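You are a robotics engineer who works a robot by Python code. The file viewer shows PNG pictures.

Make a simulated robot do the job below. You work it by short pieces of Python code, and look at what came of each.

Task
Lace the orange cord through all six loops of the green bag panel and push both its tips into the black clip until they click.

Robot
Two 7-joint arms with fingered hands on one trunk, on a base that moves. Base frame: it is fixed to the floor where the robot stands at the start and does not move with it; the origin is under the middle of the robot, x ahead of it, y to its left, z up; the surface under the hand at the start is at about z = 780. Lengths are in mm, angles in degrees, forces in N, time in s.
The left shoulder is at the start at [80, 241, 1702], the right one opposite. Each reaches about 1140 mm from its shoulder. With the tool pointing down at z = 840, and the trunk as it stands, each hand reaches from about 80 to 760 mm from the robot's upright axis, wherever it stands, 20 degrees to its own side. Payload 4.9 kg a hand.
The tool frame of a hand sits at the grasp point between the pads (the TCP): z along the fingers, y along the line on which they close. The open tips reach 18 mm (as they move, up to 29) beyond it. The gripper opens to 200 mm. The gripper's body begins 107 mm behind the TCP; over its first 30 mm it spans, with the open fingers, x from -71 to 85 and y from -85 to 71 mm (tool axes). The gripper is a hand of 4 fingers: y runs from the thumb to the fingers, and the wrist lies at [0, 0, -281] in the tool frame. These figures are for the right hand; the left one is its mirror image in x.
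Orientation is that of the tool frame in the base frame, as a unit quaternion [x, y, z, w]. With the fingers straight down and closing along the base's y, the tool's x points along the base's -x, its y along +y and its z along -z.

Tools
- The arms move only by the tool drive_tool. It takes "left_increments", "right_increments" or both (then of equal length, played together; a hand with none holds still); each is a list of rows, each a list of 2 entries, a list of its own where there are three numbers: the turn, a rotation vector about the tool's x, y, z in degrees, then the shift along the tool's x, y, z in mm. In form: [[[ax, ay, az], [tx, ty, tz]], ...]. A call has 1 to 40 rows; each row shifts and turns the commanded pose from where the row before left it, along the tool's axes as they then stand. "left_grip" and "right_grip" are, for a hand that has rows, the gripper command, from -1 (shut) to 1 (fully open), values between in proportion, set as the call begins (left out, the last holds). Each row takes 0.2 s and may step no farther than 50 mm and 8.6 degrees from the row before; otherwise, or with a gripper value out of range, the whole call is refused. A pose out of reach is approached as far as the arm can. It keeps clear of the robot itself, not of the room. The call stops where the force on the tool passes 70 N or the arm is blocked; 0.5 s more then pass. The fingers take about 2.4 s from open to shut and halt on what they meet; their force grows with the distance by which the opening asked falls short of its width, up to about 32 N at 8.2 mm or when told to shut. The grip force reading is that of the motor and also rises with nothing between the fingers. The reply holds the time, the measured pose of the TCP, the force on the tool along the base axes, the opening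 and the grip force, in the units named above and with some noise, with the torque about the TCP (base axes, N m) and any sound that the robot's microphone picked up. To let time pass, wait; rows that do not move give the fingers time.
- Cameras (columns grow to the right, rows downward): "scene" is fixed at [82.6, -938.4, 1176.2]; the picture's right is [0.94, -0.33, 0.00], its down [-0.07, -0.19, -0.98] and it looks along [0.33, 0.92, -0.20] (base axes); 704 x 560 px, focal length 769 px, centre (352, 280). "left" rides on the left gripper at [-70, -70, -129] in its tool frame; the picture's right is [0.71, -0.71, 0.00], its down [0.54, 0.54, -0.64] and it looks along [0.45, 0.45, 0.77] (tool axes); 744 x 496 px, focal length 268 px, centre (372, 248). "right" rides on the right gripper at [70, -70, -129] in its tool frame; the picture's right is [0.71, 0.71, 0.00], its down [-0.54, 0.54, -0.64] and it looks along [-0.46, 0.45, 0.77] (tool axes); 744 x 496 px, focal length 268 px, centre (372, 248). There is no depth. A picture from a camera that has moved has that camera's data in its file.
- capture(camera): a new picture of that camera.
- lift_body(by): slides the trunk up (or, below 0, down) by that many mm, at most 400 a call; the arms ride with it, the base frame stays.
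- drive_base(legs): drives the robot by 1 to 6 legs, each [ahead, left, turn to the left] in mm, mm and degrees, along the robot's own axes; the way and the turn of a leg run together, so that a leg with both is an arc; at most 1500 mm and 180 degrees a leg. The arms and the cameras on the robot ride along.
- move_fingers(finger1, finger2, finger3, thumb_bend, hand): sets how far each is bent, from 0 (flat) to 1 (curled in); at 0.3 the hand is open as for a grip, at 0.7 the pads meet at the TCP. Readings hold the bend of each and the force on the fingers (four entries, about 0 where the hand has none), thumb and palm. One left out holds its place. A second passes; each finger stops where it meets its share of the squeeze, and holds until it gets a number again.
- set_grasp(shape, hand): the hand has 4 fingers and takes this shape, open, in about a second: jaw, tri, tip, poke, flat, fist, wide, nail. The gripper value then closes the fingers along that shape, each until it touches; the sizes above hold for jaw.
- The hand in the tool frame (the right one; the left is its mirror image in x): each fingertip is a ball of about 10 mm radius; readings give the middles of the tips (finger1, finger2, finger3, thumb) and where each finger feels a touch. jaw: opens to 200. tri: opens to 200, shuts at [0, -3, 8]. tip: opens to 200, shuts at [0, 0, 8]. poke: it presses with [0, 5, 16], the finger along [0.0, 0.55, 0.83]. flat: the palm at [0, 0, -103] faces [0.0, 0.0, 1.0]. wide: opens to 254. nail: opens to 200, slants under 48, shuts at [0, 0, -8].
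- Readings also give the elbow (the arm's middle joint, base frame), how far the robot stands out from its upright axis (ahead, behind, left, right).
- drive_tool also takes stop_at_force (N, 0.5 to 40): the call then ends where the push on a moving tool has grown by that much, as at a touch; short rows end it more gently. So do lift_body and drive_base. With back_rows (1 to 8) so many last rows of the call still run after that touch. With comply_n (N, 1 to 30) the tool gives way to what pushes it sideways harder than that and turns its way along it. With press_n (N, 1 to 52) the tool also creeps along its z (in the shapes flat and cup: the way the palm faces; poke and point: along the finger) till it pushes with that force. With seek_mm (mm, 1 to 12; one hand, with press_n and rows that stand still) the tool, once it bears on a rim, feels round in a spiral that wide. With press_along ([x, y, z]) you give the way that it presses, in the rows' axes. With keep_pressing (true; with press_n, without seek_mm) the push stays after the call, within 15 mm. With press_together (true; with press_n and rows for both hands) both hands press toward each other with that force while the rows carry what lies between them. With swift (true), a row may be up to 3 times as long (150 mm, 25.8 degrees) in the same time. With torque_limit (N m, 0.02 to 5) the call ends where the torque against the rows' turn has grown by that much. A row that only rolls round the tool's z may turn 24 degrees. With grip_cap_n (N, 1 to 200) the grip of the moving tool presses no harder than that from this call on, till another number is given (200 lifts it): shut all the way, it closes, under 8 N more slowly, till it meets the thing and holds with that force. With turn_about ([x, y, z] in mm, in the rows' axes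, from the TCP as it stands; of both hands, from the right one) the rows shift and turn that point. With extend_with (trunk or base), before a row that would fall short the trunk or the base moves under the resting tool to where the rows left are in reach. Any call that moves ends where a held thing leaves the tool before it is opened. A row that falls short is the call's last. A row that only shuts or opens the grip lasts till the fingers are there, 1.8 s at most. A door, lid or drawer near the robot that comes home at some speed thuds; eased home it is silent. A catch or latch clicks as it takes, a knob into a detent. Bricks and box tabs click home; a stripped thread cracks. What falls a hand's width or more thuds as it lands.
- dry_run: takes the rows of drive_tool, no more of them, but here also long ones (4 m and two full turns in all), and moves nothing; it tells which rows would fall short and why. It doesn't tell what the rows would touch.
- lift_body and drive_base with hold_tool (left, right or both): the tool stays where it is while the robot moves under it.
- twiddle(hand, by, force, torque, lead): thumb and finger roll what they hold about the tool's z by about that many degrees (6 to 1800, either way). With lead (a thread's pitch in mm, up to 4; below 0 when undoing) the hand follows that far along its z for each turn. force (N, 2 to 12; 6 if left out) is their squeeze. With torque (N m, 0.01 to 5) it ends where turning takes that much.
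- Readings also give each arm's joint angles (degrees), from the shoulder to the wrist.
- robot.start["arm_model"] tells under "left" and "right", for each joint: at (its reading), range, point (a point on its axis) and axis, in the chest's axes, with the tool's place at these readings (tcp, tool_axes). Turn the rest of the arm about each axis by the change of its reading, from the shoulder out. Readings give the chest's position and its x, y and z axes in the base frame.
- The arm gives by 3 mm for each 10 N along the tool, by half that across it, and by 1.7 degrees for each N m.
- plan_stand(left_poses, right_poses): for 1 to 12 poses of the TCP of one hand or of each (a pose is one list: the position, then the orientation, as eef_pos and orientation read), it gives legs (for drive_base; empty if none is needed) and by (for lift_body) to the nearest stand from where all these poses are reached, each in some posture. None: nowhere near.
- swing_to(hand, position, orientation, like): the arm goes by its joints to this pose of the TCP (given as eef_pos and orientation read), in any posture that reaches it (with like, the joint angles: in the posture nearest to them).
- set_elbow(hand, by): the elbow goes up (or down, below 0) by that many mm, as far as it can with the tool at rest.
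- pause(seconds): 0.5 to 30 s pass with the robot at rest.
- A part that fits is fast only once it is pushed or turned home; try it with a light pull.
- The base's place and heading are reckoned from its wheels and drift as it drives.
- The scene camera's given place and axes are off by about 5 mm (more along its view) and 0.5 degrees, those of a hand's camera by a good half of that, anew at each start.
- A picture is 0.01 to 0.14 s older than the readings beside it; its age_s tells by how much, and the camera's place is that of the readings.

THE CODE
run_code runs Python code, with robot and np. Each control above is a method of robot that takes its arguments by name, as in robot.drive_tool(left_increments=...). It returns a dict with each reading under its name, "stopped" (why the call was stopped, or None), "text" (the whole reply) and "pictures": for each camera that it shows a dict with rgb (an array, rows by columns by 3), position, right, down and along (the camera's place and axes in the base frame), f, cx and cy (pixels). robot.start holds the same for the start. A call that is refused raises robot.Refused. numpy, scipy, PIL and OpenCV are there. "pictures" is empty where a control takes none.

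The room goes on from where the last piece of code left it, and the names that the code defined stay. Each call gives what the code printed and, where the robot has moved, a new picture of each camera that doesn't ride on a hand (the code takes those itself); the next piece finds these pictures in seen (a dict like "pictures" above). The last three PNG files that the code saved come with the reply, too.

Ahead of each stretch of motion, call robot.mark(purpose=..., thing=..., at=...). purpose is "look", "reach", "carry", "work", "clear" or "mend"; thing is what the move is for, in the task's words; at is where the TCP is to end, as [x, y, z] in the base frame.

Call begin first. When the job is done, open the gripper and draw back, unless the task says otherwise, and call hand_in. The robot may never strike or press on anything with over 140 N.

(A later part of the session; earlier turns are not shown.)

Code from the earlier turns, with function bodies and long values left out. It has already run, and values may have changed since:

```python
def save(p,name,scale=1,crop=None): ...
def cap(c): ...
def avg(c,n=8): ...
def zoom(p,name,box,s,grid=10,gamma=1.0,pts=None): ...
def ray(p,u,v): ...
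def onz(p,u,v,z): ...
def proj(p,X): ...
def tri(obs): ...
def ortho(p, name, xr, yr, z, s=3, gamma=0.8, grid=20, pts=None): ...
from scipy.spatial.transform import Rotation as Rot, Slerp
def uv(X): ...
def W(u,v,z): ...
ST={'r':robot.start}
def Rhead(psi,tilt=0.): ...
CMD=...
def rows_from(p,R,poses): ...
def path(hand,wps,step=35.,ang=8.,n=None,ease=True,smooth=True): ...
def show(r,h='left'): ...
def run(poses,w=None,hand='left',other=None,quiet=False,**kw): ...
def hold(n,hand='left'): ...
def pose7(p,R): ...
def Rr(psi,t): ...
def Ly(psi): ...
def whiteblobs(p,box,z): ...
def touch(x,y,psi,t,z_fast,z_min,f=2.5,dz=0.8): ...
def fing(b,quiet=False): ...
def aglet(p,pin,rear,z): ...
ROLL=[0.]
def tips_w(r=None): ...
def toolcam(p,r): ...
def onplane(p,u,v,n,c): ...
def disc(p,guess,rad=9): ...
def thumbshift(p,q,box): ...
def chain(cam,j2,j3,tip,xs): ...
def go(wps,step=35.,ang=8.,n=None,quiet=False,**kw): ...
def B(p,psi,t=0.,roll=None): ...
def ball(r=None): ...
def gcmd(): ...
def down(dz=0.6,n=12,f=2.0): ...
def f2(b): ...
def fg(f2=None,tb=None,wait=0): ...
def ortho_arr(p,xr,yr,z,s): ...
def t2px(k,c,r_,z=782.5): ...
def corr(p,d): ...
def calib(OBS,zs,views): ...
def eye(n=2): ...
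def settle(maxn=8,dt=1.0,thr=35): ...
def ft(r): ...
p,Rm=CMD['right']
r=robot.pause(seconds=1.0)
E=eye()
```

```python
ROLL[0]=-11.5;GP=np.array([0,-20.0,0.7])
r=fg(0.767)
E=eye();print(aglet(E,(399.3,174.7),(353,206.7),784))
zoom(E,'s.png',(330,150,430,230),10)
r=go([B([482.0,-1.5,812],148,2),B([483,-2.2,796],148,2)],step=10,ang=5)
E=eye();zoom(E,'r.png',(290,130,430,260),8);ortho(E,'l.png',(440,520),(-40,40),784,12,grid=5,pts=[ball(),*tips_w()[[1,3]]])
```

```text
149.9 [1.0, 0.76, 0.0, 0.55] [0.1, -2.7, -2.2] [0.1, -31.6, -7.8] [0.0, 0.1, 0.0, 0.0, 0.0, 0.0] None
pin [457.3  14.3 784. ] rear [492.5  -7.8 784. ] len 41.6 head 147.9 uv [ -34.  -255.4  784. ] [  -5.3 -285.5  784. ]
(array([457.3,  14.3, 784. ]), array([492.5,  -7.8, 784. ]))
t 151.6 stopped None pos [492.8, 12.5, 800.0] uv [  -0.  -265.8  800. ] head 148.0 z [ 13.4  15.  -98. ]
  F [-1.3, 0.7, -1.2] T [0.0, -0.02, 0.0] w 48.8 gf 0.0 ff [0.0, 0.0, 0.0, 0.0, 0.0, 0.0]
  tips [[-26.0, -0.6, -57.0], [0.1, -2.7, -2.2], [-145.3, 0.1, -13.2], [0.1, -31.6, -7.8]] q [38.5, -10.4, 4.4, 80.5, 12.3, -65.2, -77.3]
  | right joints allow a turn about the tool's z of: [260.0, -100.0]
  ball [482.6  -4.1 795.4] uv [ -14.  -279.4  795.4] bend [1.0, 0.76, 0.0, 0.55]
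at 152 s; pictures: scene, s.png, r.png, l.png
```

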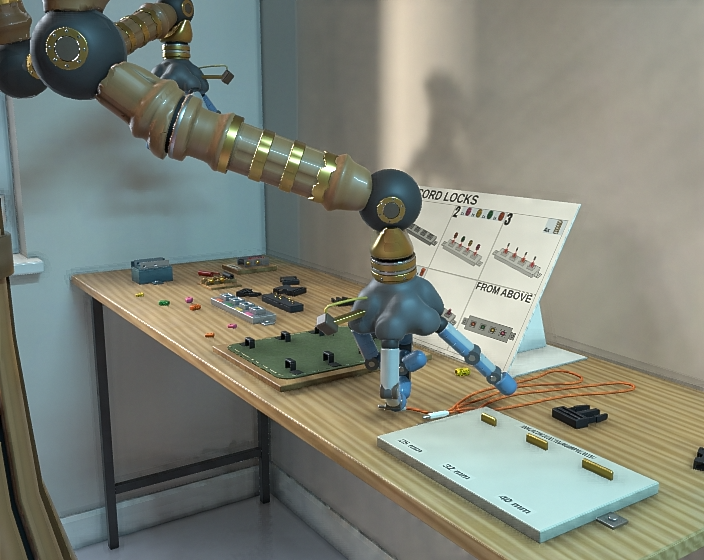

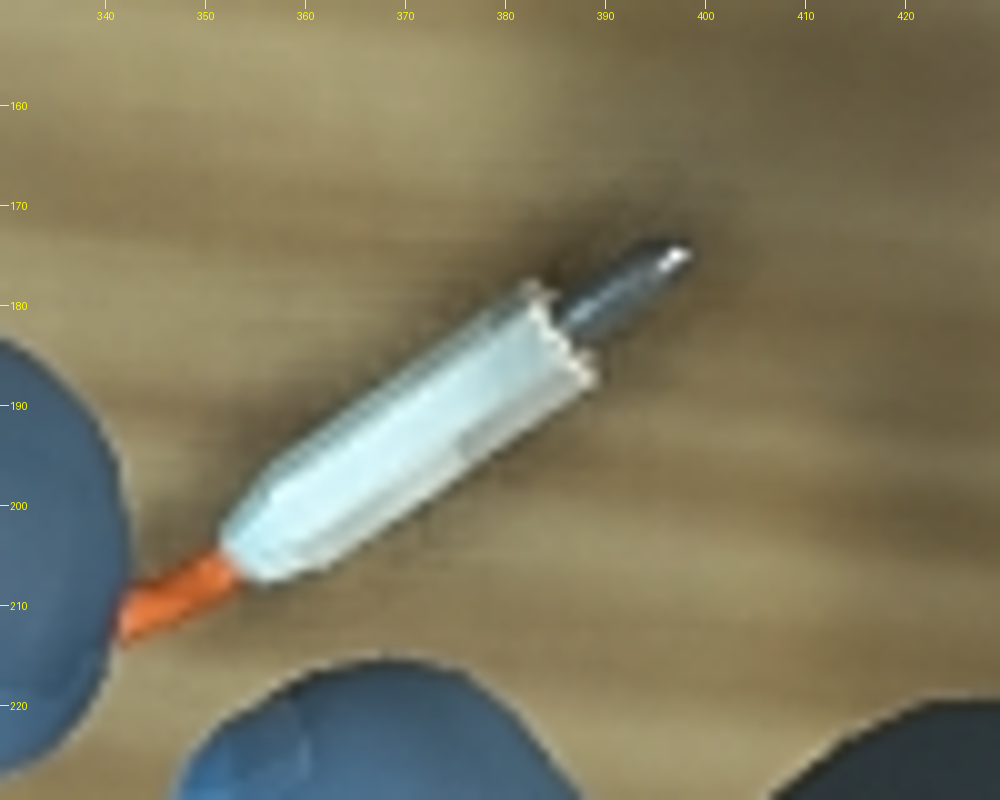

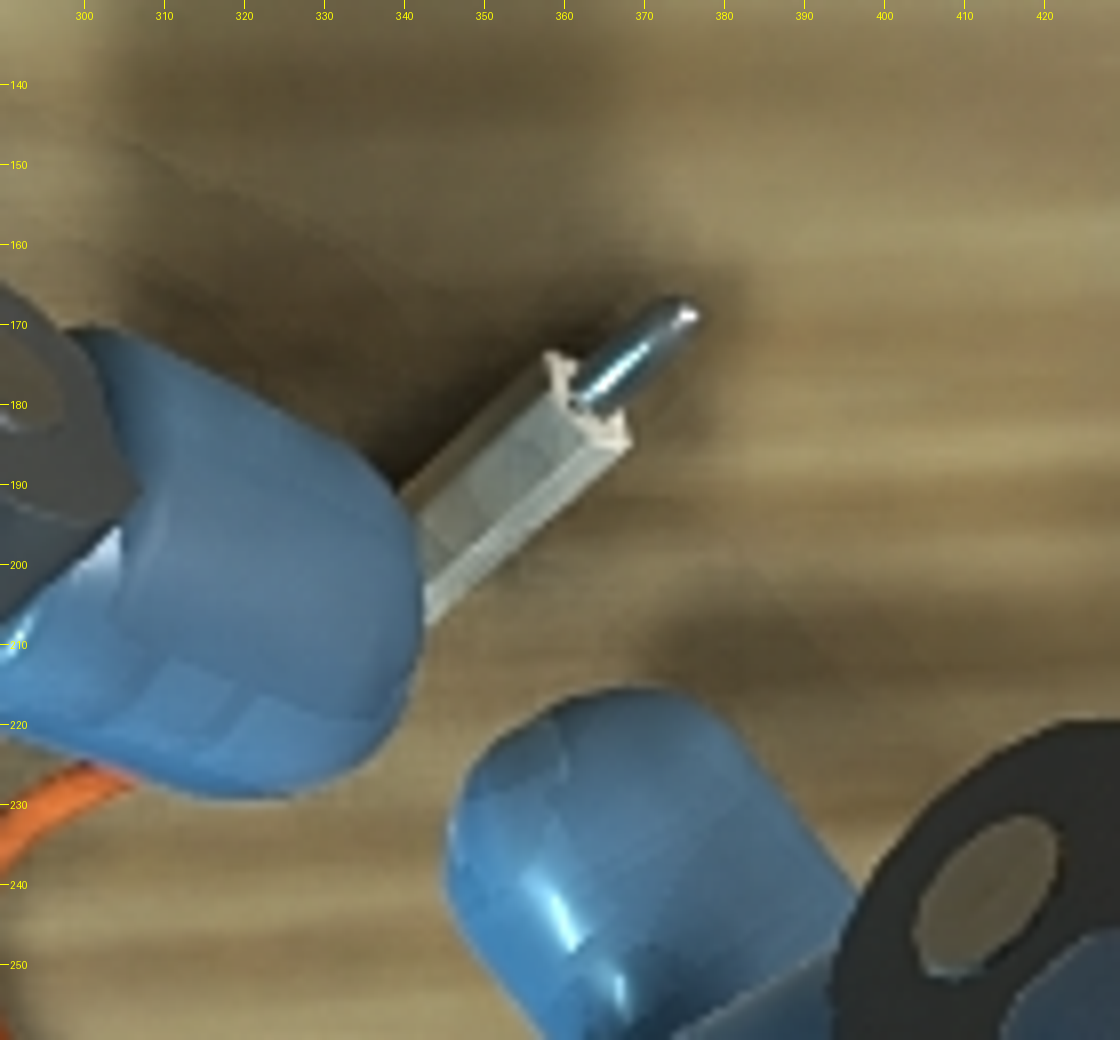

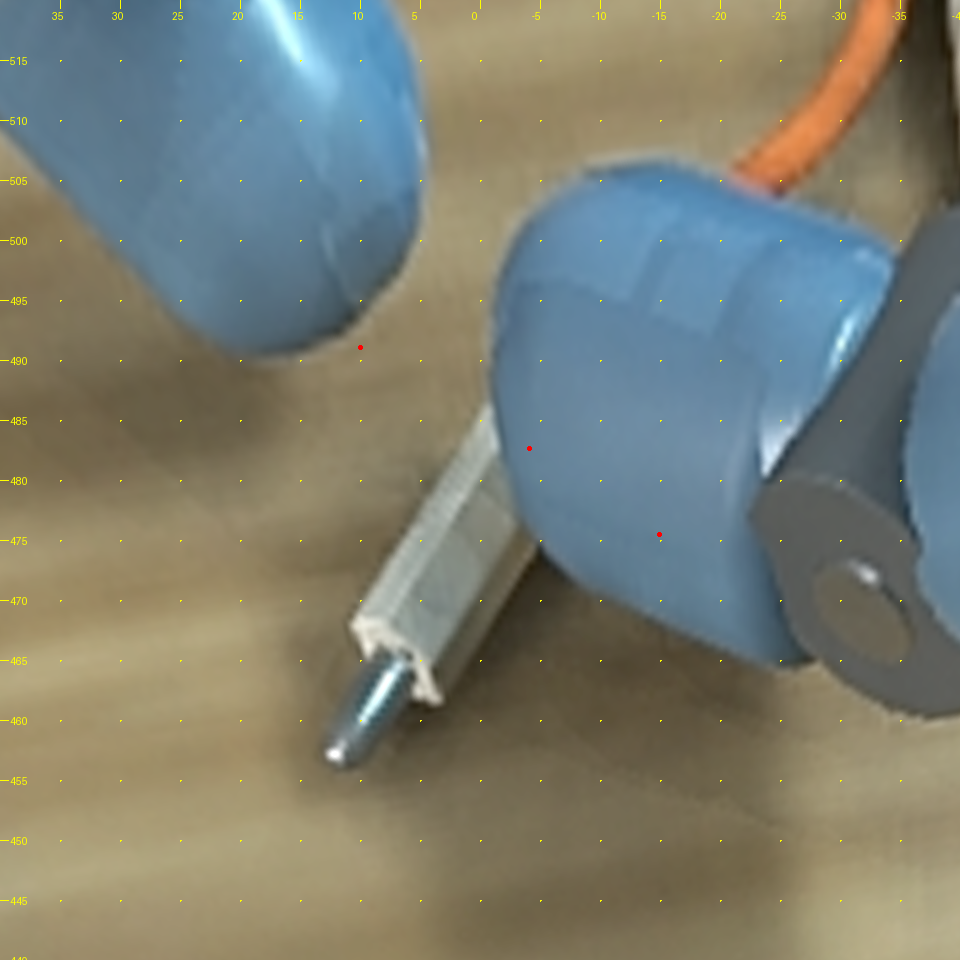

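```python
def rel(fw=0,rt=0,up=0,psi=None):
    p,Rm=CMD['right'];x=Rm.apply([1,0,0]);x[2]=0;x/=np.linalg.norm(x);y=np.array([x[1],-x[0],0])
    return (p+fw*x+rt*y+np.array([0,0,up]),Rm)
r=go([rel(0,-0.9,-3),rel(0,-0.9,-8)],step=2,quiet=True)
r=down(n=10,f=1.5)
E=eye();zoom(E,'r.png',(290,130,430,260),8)
zoom(avg('scene',2),'s.png',(360,360,450,430),12)
```

```text
ball [483.5  -3.4 786.5] uv [ -12.9 -278.9  786.5] bend [1.0, 0.76, 0.0, 0.55]
t 154.6 stopped stopped in row 5 (right hand): the force on the tool changed by as much as was asked; the commanded pose now lies on the row's line, as far along as the tool got pos [492.1, 13.1, 789.3] uv [  -0.5 -265.1  789.3] head 148.0 z [ 13.4  15.  -98. ]
  F [0.3, -0.8, 0.8] T [0.01, 0.02, -0.01] w 48.8 gf 0.7 ff [0.1, 1.4, 0.0, 0.1, 0.0, 0.0]
  tips [[-26.0, -0.6, -57.0], [0.3, -3.2, -2.1], [-145.3, 0.1, -13.2], [0.1, -31.6, -7.8]] q [38.5, -9.8, 4.6, 78.4, 12.4, -63.7, -77.7]
  | right_touch: [-, [5.3, -8.3, 6.9], -, -]
  | right joints allow a turn about the tool's z of: [260.0, -100.0]
  | stopped in row 5 (right hand): the force on the tool changed by as much as was asked; the commanded pose now lies on the row's line, as far along as the tool got
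  ball [481.9  -3.5 784.7] uv [ -14.5 -278.6  784.7] tips [[489.9  10.3 790.7]
 [474.7 -14.4 790.7]]
at 155 s; pictures: scene, r.png, s.png
```

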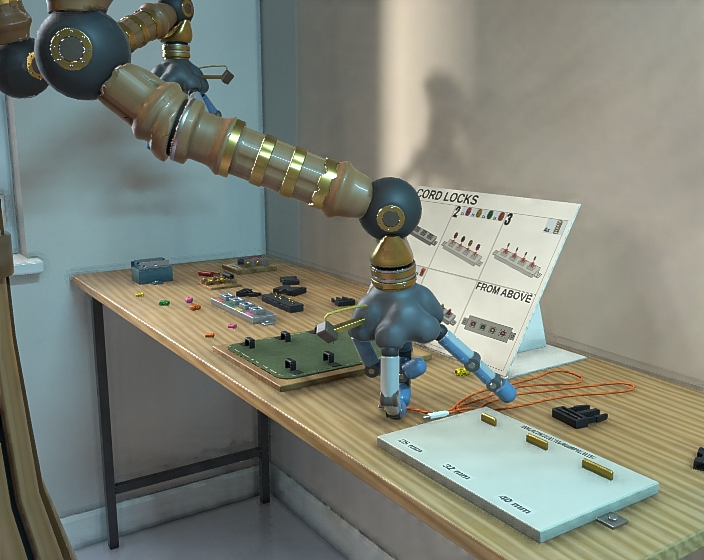

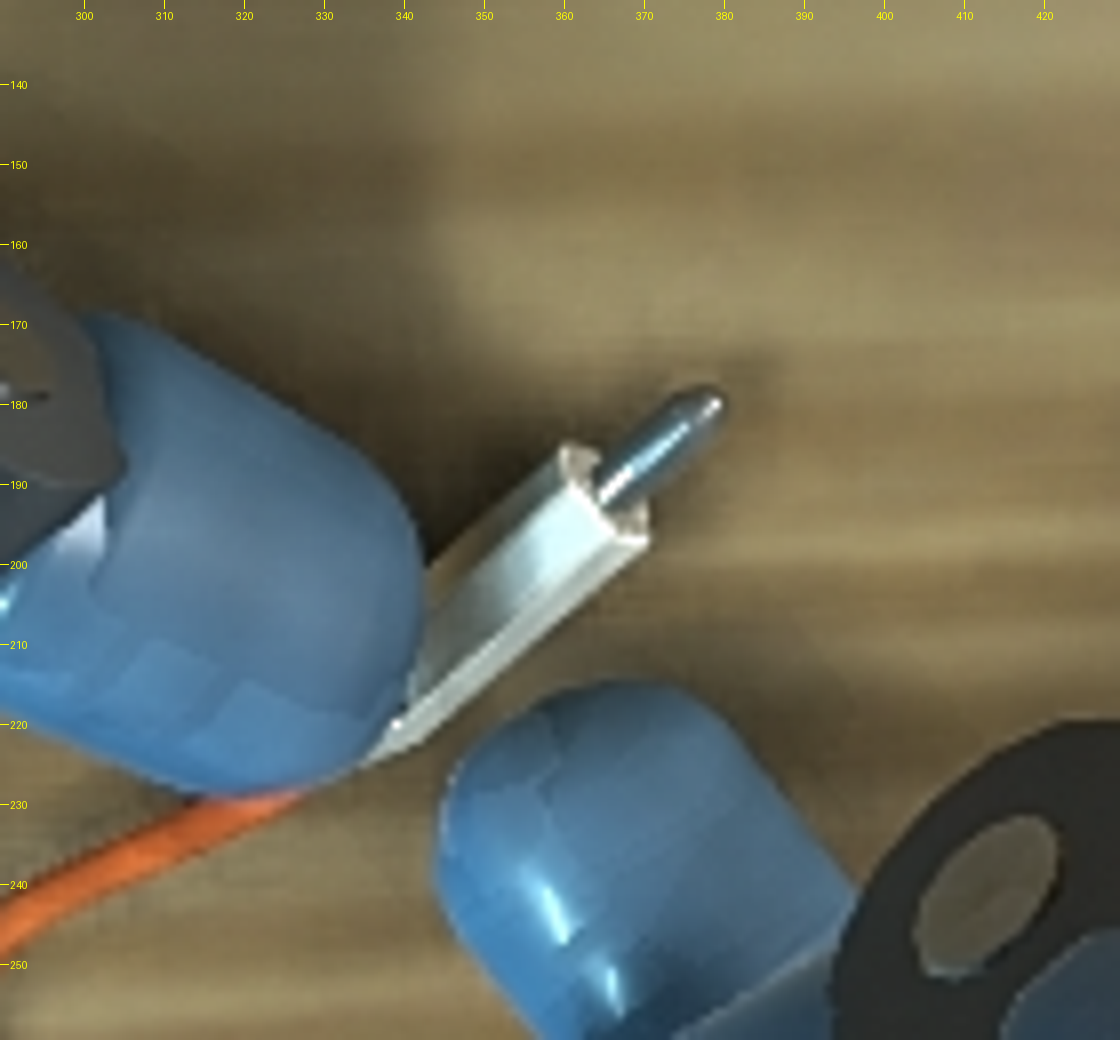

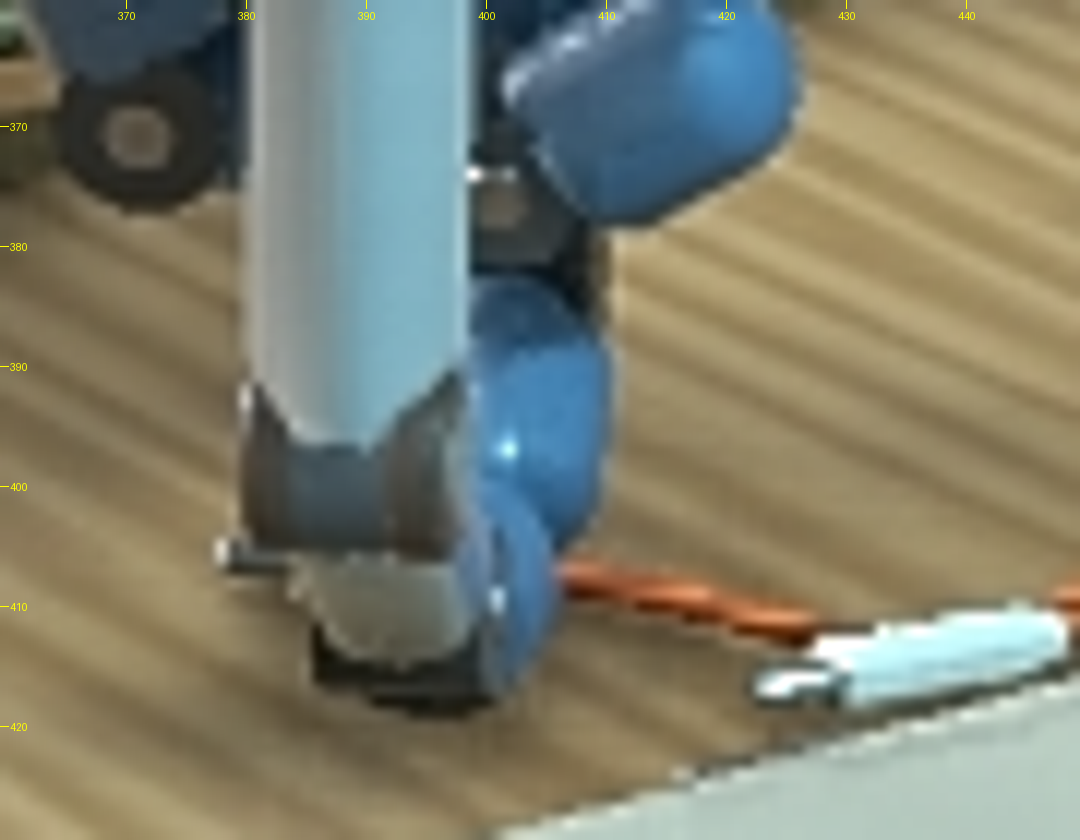

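```python
r=fg(0.78);print(r['right_force'],tips_w()[[1,3]])
E=eye(1);zoom(E,'r.png',(290,130,430,260),8)
```

```text
155.6 [1.0, 0.78, 0.0, 0.55] [-0.1, -7.2, -6.3] [0.1, -31.6, -7.8] [0.0, 0.0, 0.1, 0.0, 0.0, 0.0] None
[0.4, 0.8, -0.4] [[487.4   6.  793.5]
 [474.5 -14.5 790.2]]
at 156 s; pictures: scene, r.png
```

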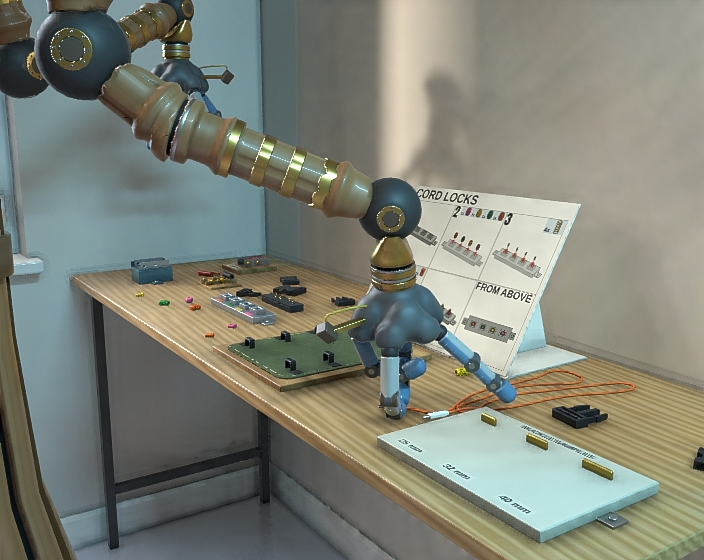

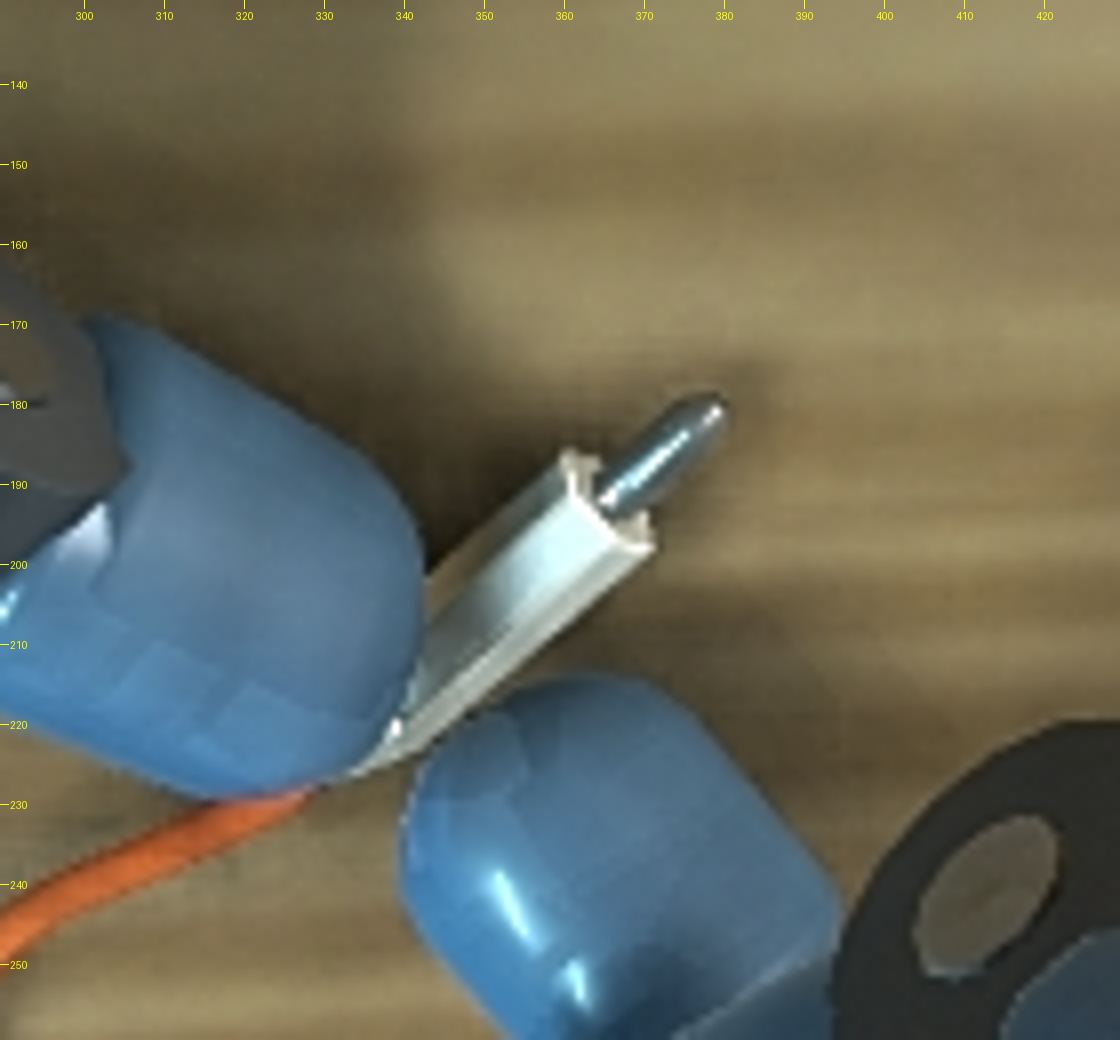

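```python
def roll_about(pt,deg,n,dz=0.):
    p,Rm=CMD['right'];c=p+Rm.apply(pt);ps=[]
    for i in range(1,n+1):
        Q=Rm*Rot.from_euler('x',deg*i/n,degrees=True);ps.append((c+np.array([0,0,dz*i/n])-Q.apply(pt),Q))
    return ps
TH=np.array([0,-31.6,-7.8])
r=run(roll_about(TH,7.5,4),hand='right');print(tips_w()[[1,3]])
r=fg(0.795);print(r['right_force'],tips_w()[[1,3]])
E=eye(1);zoom(E,'r.png',(290,130,430,260),8)
```

```text
t 157.3 stopped None pos [492.4, 13.9, 786.4] uv [  -0.1 -264.4  786.4] head 148.1 z [  6.8   4.1 -99.7]
  F [0.9, -0.1, 0.0] T [0.01, -0.01, -0.03] w 48.8 gf 0.0 ff [0.0, 0.1, 0.1, 0.0, 0.1, 0.0]
  tips [[-26.0, -0.6, -57.0], [-0.1, -7.2, -6.3], [-145.3, 0.1, -13.2], [0.1, -31.6, -7.8]] q [36.5, -8.5, 1.8, 77.4, 3.6, -65.3, -69.4]
  | right joints allow a turn about the tool's z of: [250.0, -100.0]
[[488.3   7.5 792.2]
 [475.2 -13.2 791.9]]
158.2 [1.0, 0.79, 0.0, 0.55] [0.2, -8.3, -7.8] [0.1, -31.6, -7.8] [0.2, 0.0, 0.1, 0.1, 0.1, 0.0] None
[-0.6, -0.1, 0.3] [[487.2   6.6 793.7]
 [475.1 -13.2 792. ]]
at 158 s; pictures: scene, r.png
```

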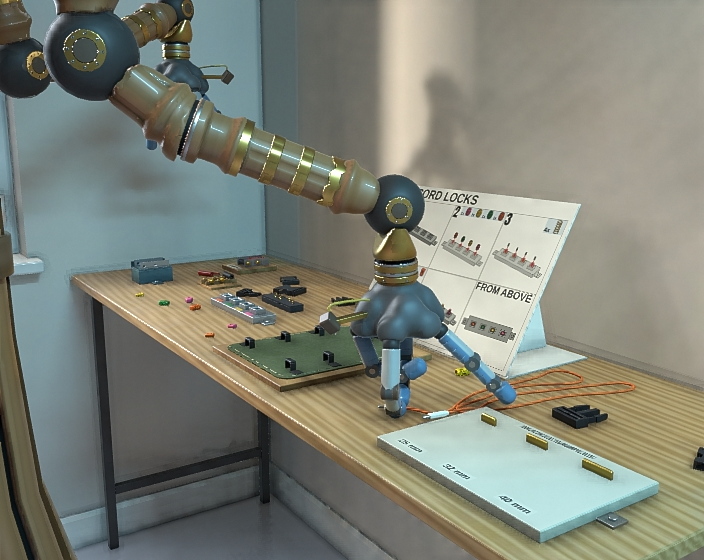

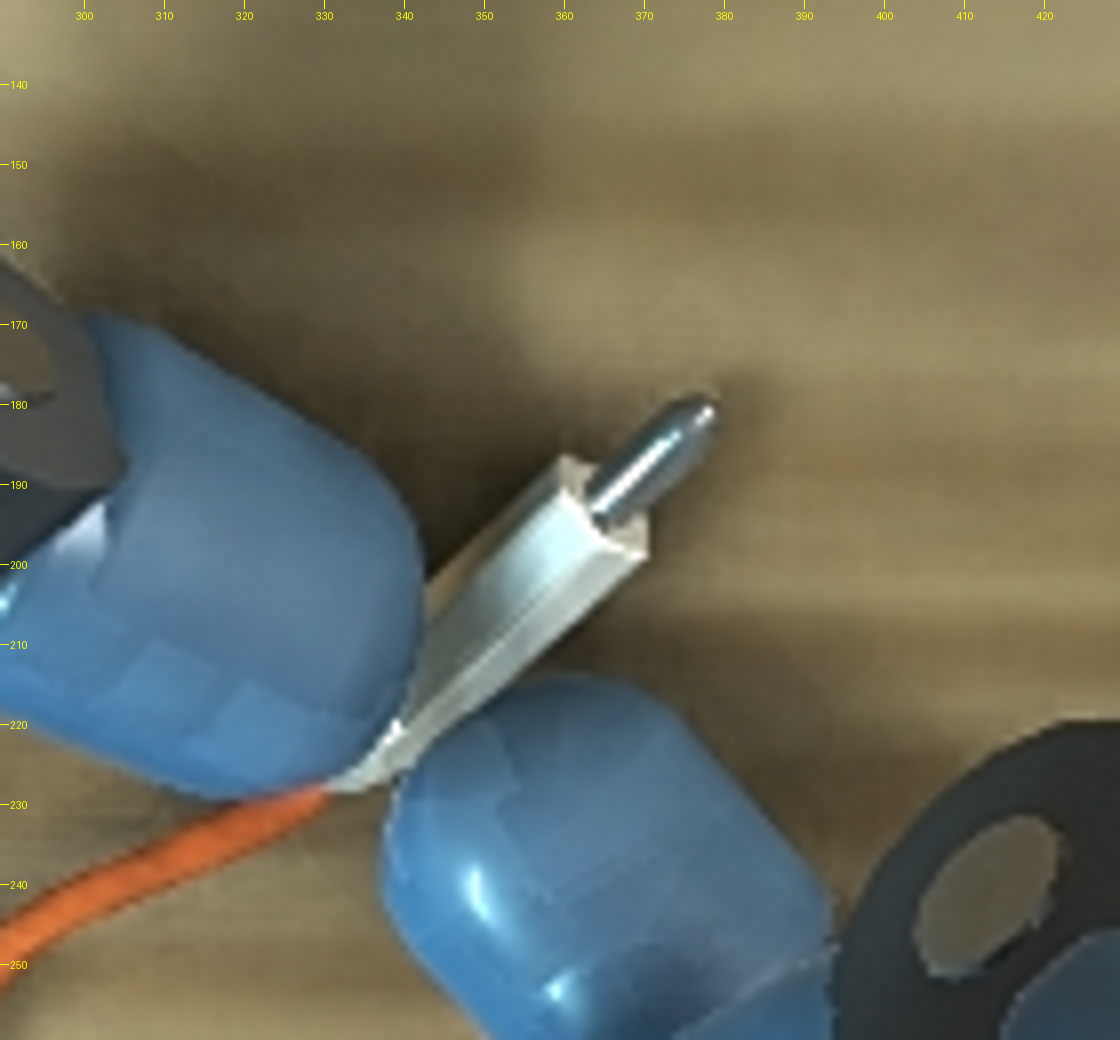

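```python
r=run(roll_about(TH,4.5,3,-0.5),hand='right');print(tips_w()[[1,3]])
r=down(dz=0.5,n=7,f=2.0)
E=eye(1);zoom(E,'r.png',(290,130,430,260),8)
```

```text
t 159.3 stopped None pos [492.5, 12.5, 782.7] uv [  -0.3 -265.7  782.7] head 148.2 z [  2.7  -2.9 -99.9]
  F [0.0, -0.6, 0.7] T [0.0, -0.02, 0.02] w 48.8 gf 0.2 ff [0.0, 0.3, 0.0, 0.0, 0.2, 0.1]
  tips [[-26.0, -0.6, -57.0], [0.2, -8.3, -7.8], [-145.3, 0.1, -13.2], [0.1, -31.6, -7.8]] q [35.2, -7.2, 0.1, 75.8, -1.5, -66.8, -64.6]
  | right_touch: [-, -, -, [-1.3, -24.3, -2.4]]
  | right joints allow a turn about the tool's z of: [240.0, -110.0]
[[487.7   5.8 790.6]
 [475.5 -14.1 790.8]]
t 161.1 stopped stopped in row 6 (right hand): the force on the tool changed by as much as was asked; the commanded pose now lies on the row's line, as far along as the tool got pos [492.0, 12.9, 782.3] uv [  -0.7 -265.2  782.3] head 148.2 z [  2.7  -2.9 -99.9]
  F [-0.3, -0.1, 0.4] T [0.0, 0.02, -0.01] w 48.8 gf 0.7 ff [0.0, 0.4, 0.0, 0.0, 0.8, 0.0]
  tips [[-26.0, -0.6, -57.0], [-0.5, -8.3, -7.5], [-145.3, 0.1, -13.2], [0.1, -31.6, -7.8]] q [35.1, -7.2, 0.2, 75.7, -1.5, -66.6, -64.6]
  | right_touch: [-, [-0.8, -17.4, -4.1], -, [2.2, -24.5, -1.7]]
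  | right joints allow a turn about the tool's z of: [240.0, -110.0]
  | stopped in row 6 (right hand): the force on the tool changed by as much as was asked; the commanded pose now lies on the row's line, as far along as the tool got
  ball [481.5  -4.1 781.8] uv [ -15.1 -279.2  781.8] tips [[487.8   5.8 789.9]
 [475.  -13.7 790.4]]
at 161 s; pictures: scene, r.png
```

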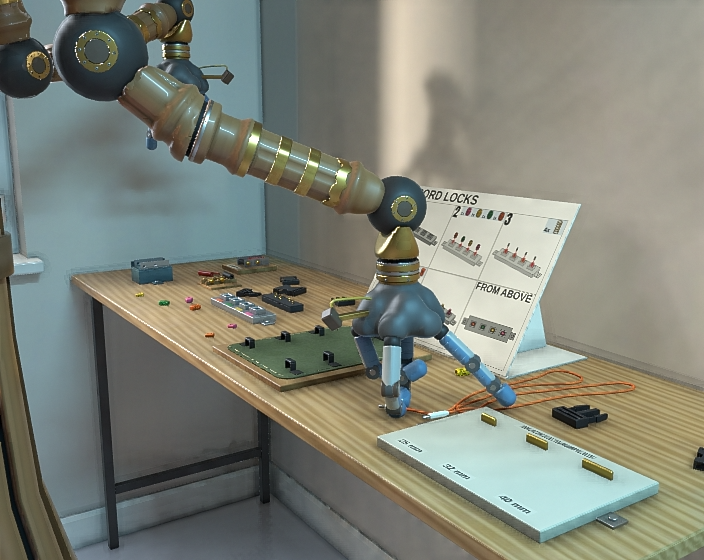

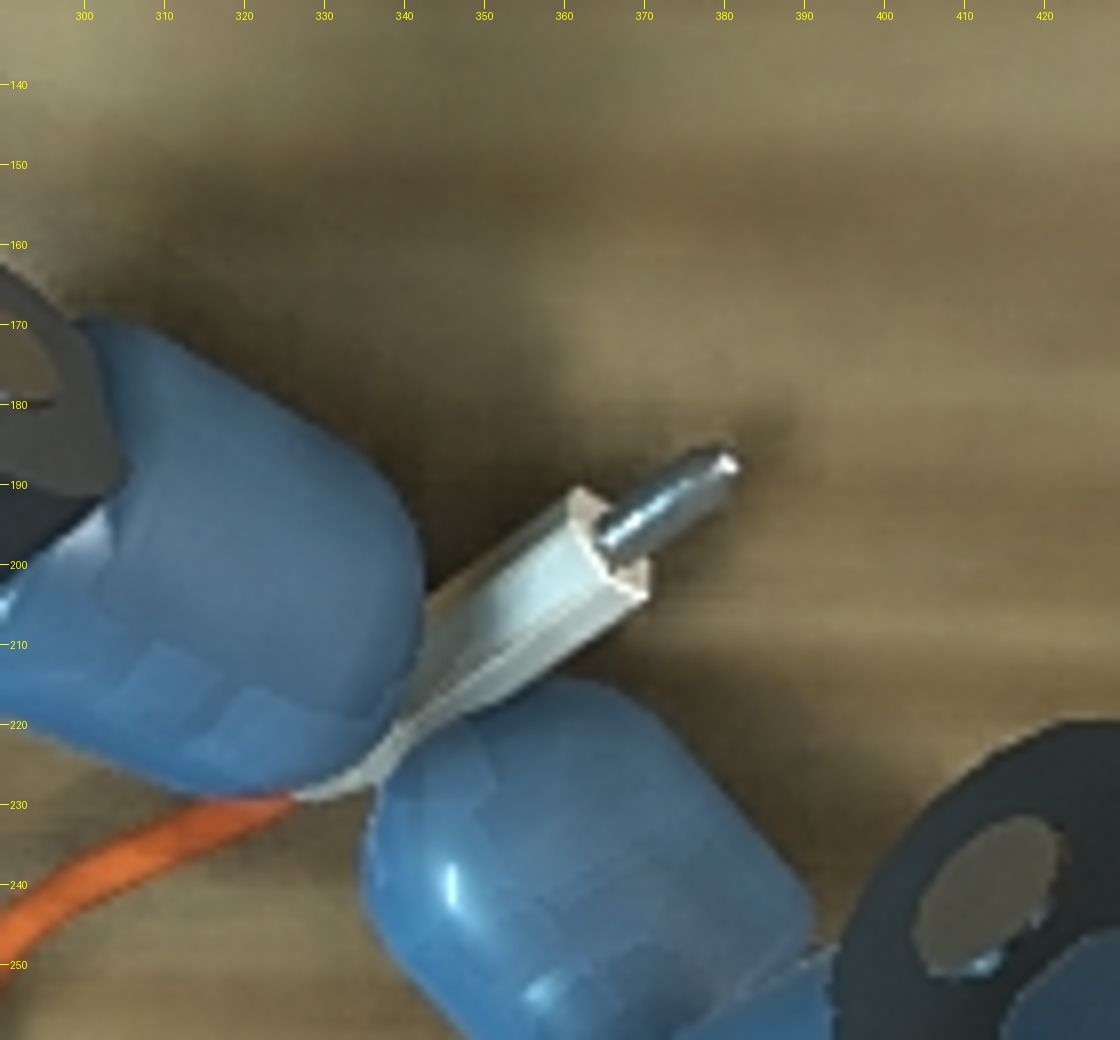

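```python
r=fg(0.815);print(r['right_force'],tips_w()[[1,3]])
E=eye(1);zoom(E,'r.png',(290,130,430,260),8)
```

```text
162.2 [1.0, 0.81, 0.0, 0.54] [-2.3, -12.6, -11.0] [-0.1, -32.1, -6.7] [0.0, 4.2, 0.0, 0.0, 5.4, 0.0] [None, [-0.2, -17.8, -2.0], None, [1.0, -24.4, -3.3]]
[0.4, 0.9, 1.1] [[487.2   1.4 793.7]
 [475.2 -14.1 789.5]]
at 162 s; pictures: scene, r.png
```

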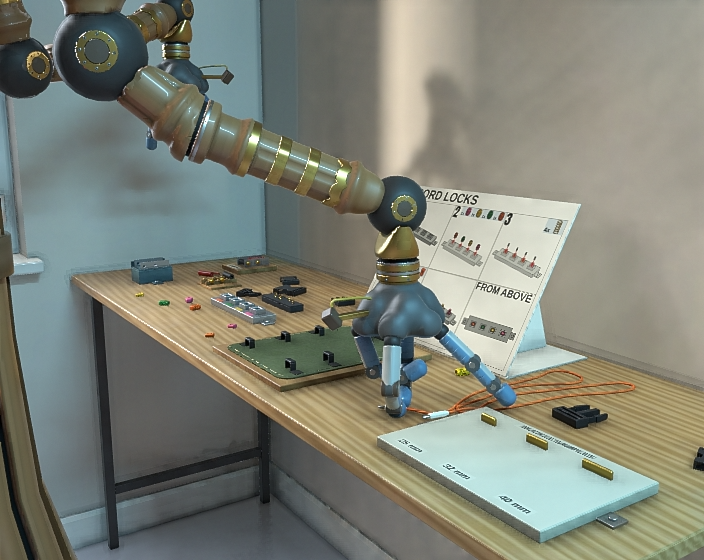

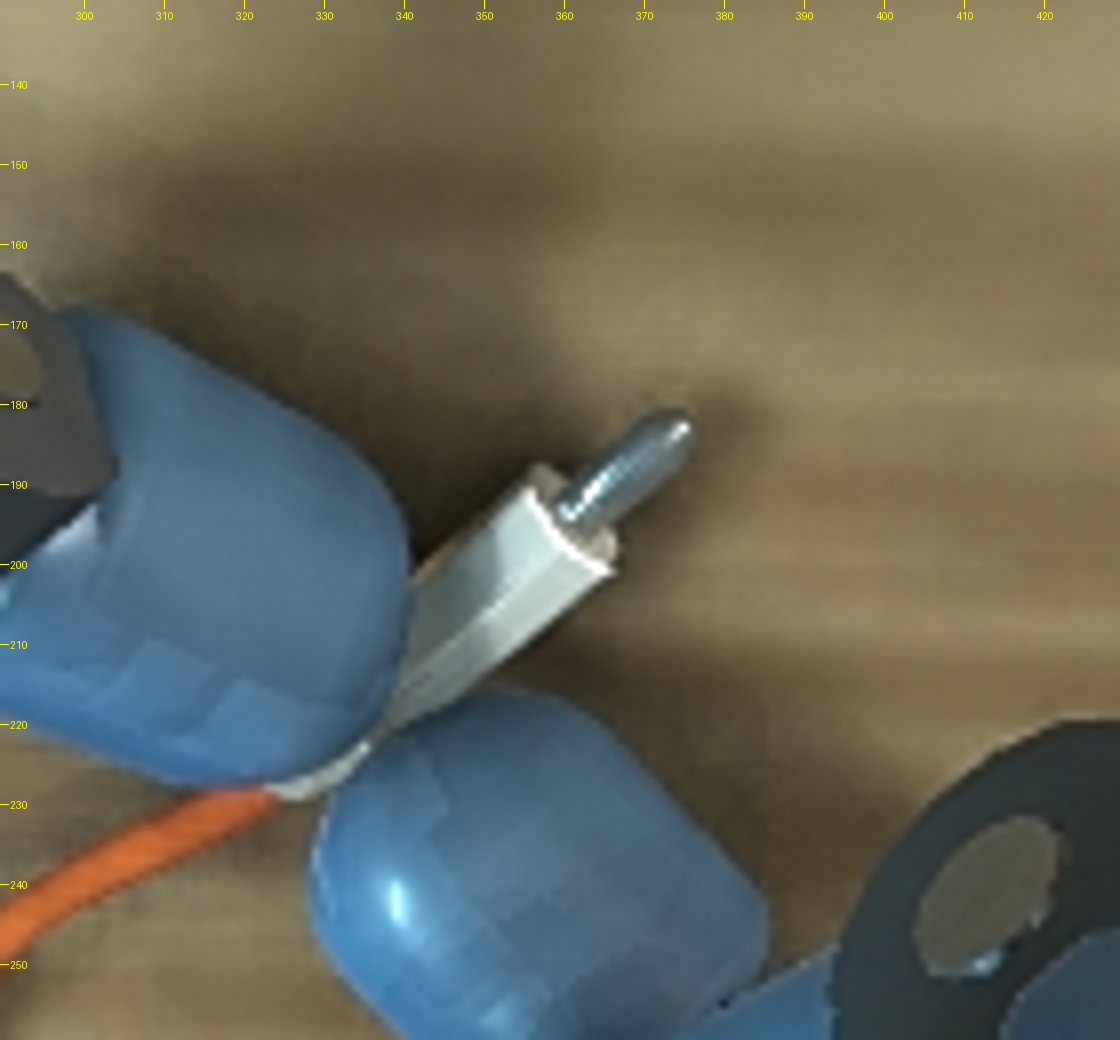

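```python
robot.mark(purpose='carry',thing='first tip of the orange cord',at=list(W(-105,-71,812)))
r=run([rel(0,0,z) for z in [1,2.5,4.5,7,10,14,18,22]],hand='right');print(tips_w()[[1,3]])
E=eye(1);zoom(E,'r.png',(290,130,430,260),8)
zoom(avg('scene',2),'s.png',(340,350,480,430),8)
```

```text
t 163.9 stopped stopped in row 7 (right hand): the held thing left the tool; the commanded pose is now the measured one pos [492.1, 11.3, 793.6] uv [  -1.  -266.8  793.6] head 148.3 z [  2.9  -3.1 -99.9]
  F [-0.2, -0.5, -0.2] T [0.01, -0.01, 0.0] w 48.6 gf 0.0 ff [0.0, 0.1, 0.1, 0.0, 0.0, 0.0]
  tips [[-26.0, -0.6, -57.0], [-0.1, -11.9, -12.1], [-145.3, 0.1, -13.2], [0.1, -31.3, -8.5]] q [35.0, -8.0, 0.3, 78.3, -1.4, -68.4, -64.7]
  | right joints allow a turn about the tool's z of: [240.0, -110.0]
  | stopped in row 7 (right hand): the held thing left the tool; the commanded pose is now the measured one
[[485.6   1.5 805.8]
 [475.3 -15.  802.4]]
at 164 s; pictures: scene, r.png, s.png
```

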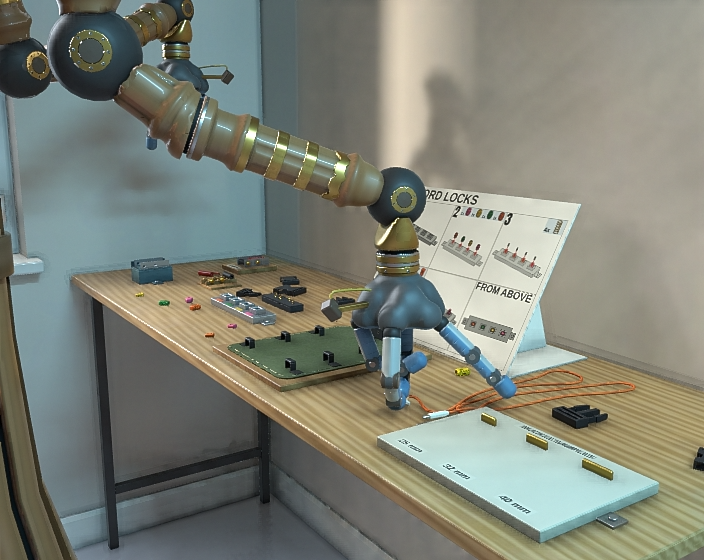

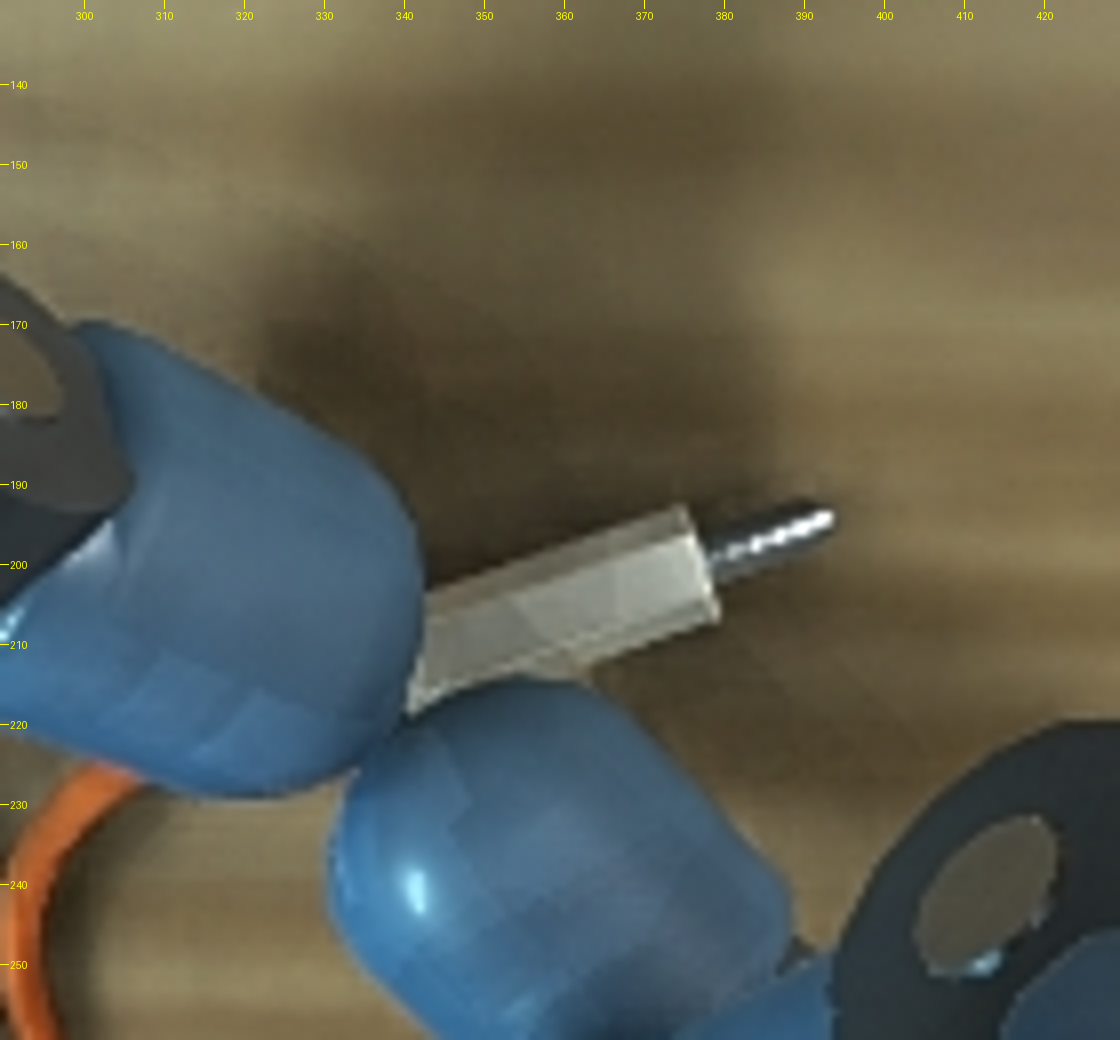

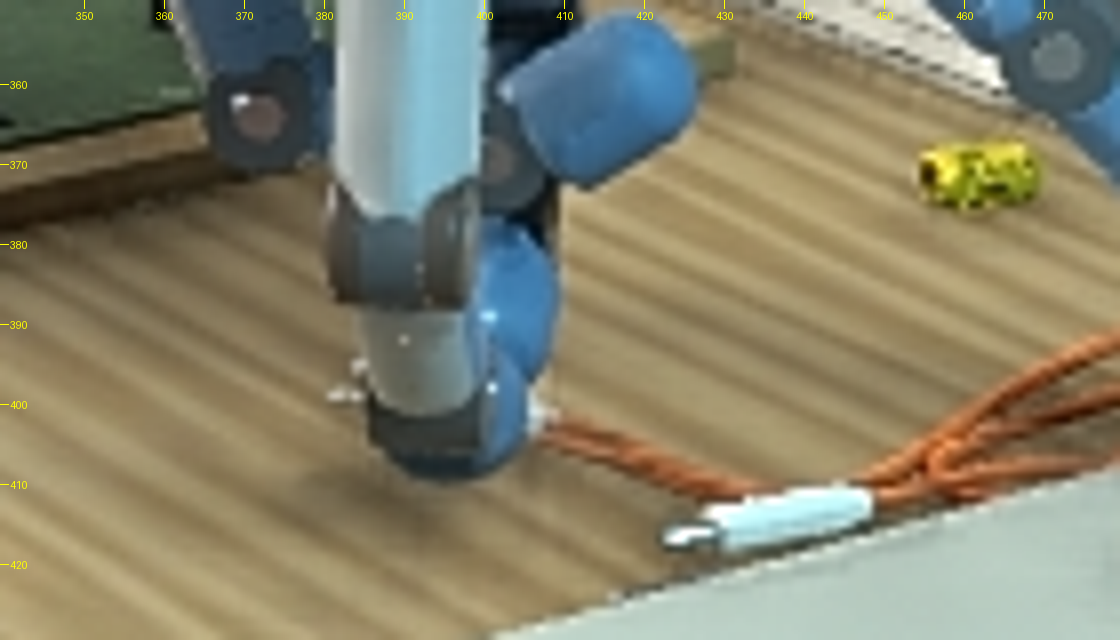

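```python
import inspect
p=eye(4); save(p,'r.png',2)
s=cap('scene'); save(s,'s.png',2)
```

```text
at 166 s; pictures: r.png, s.png
```

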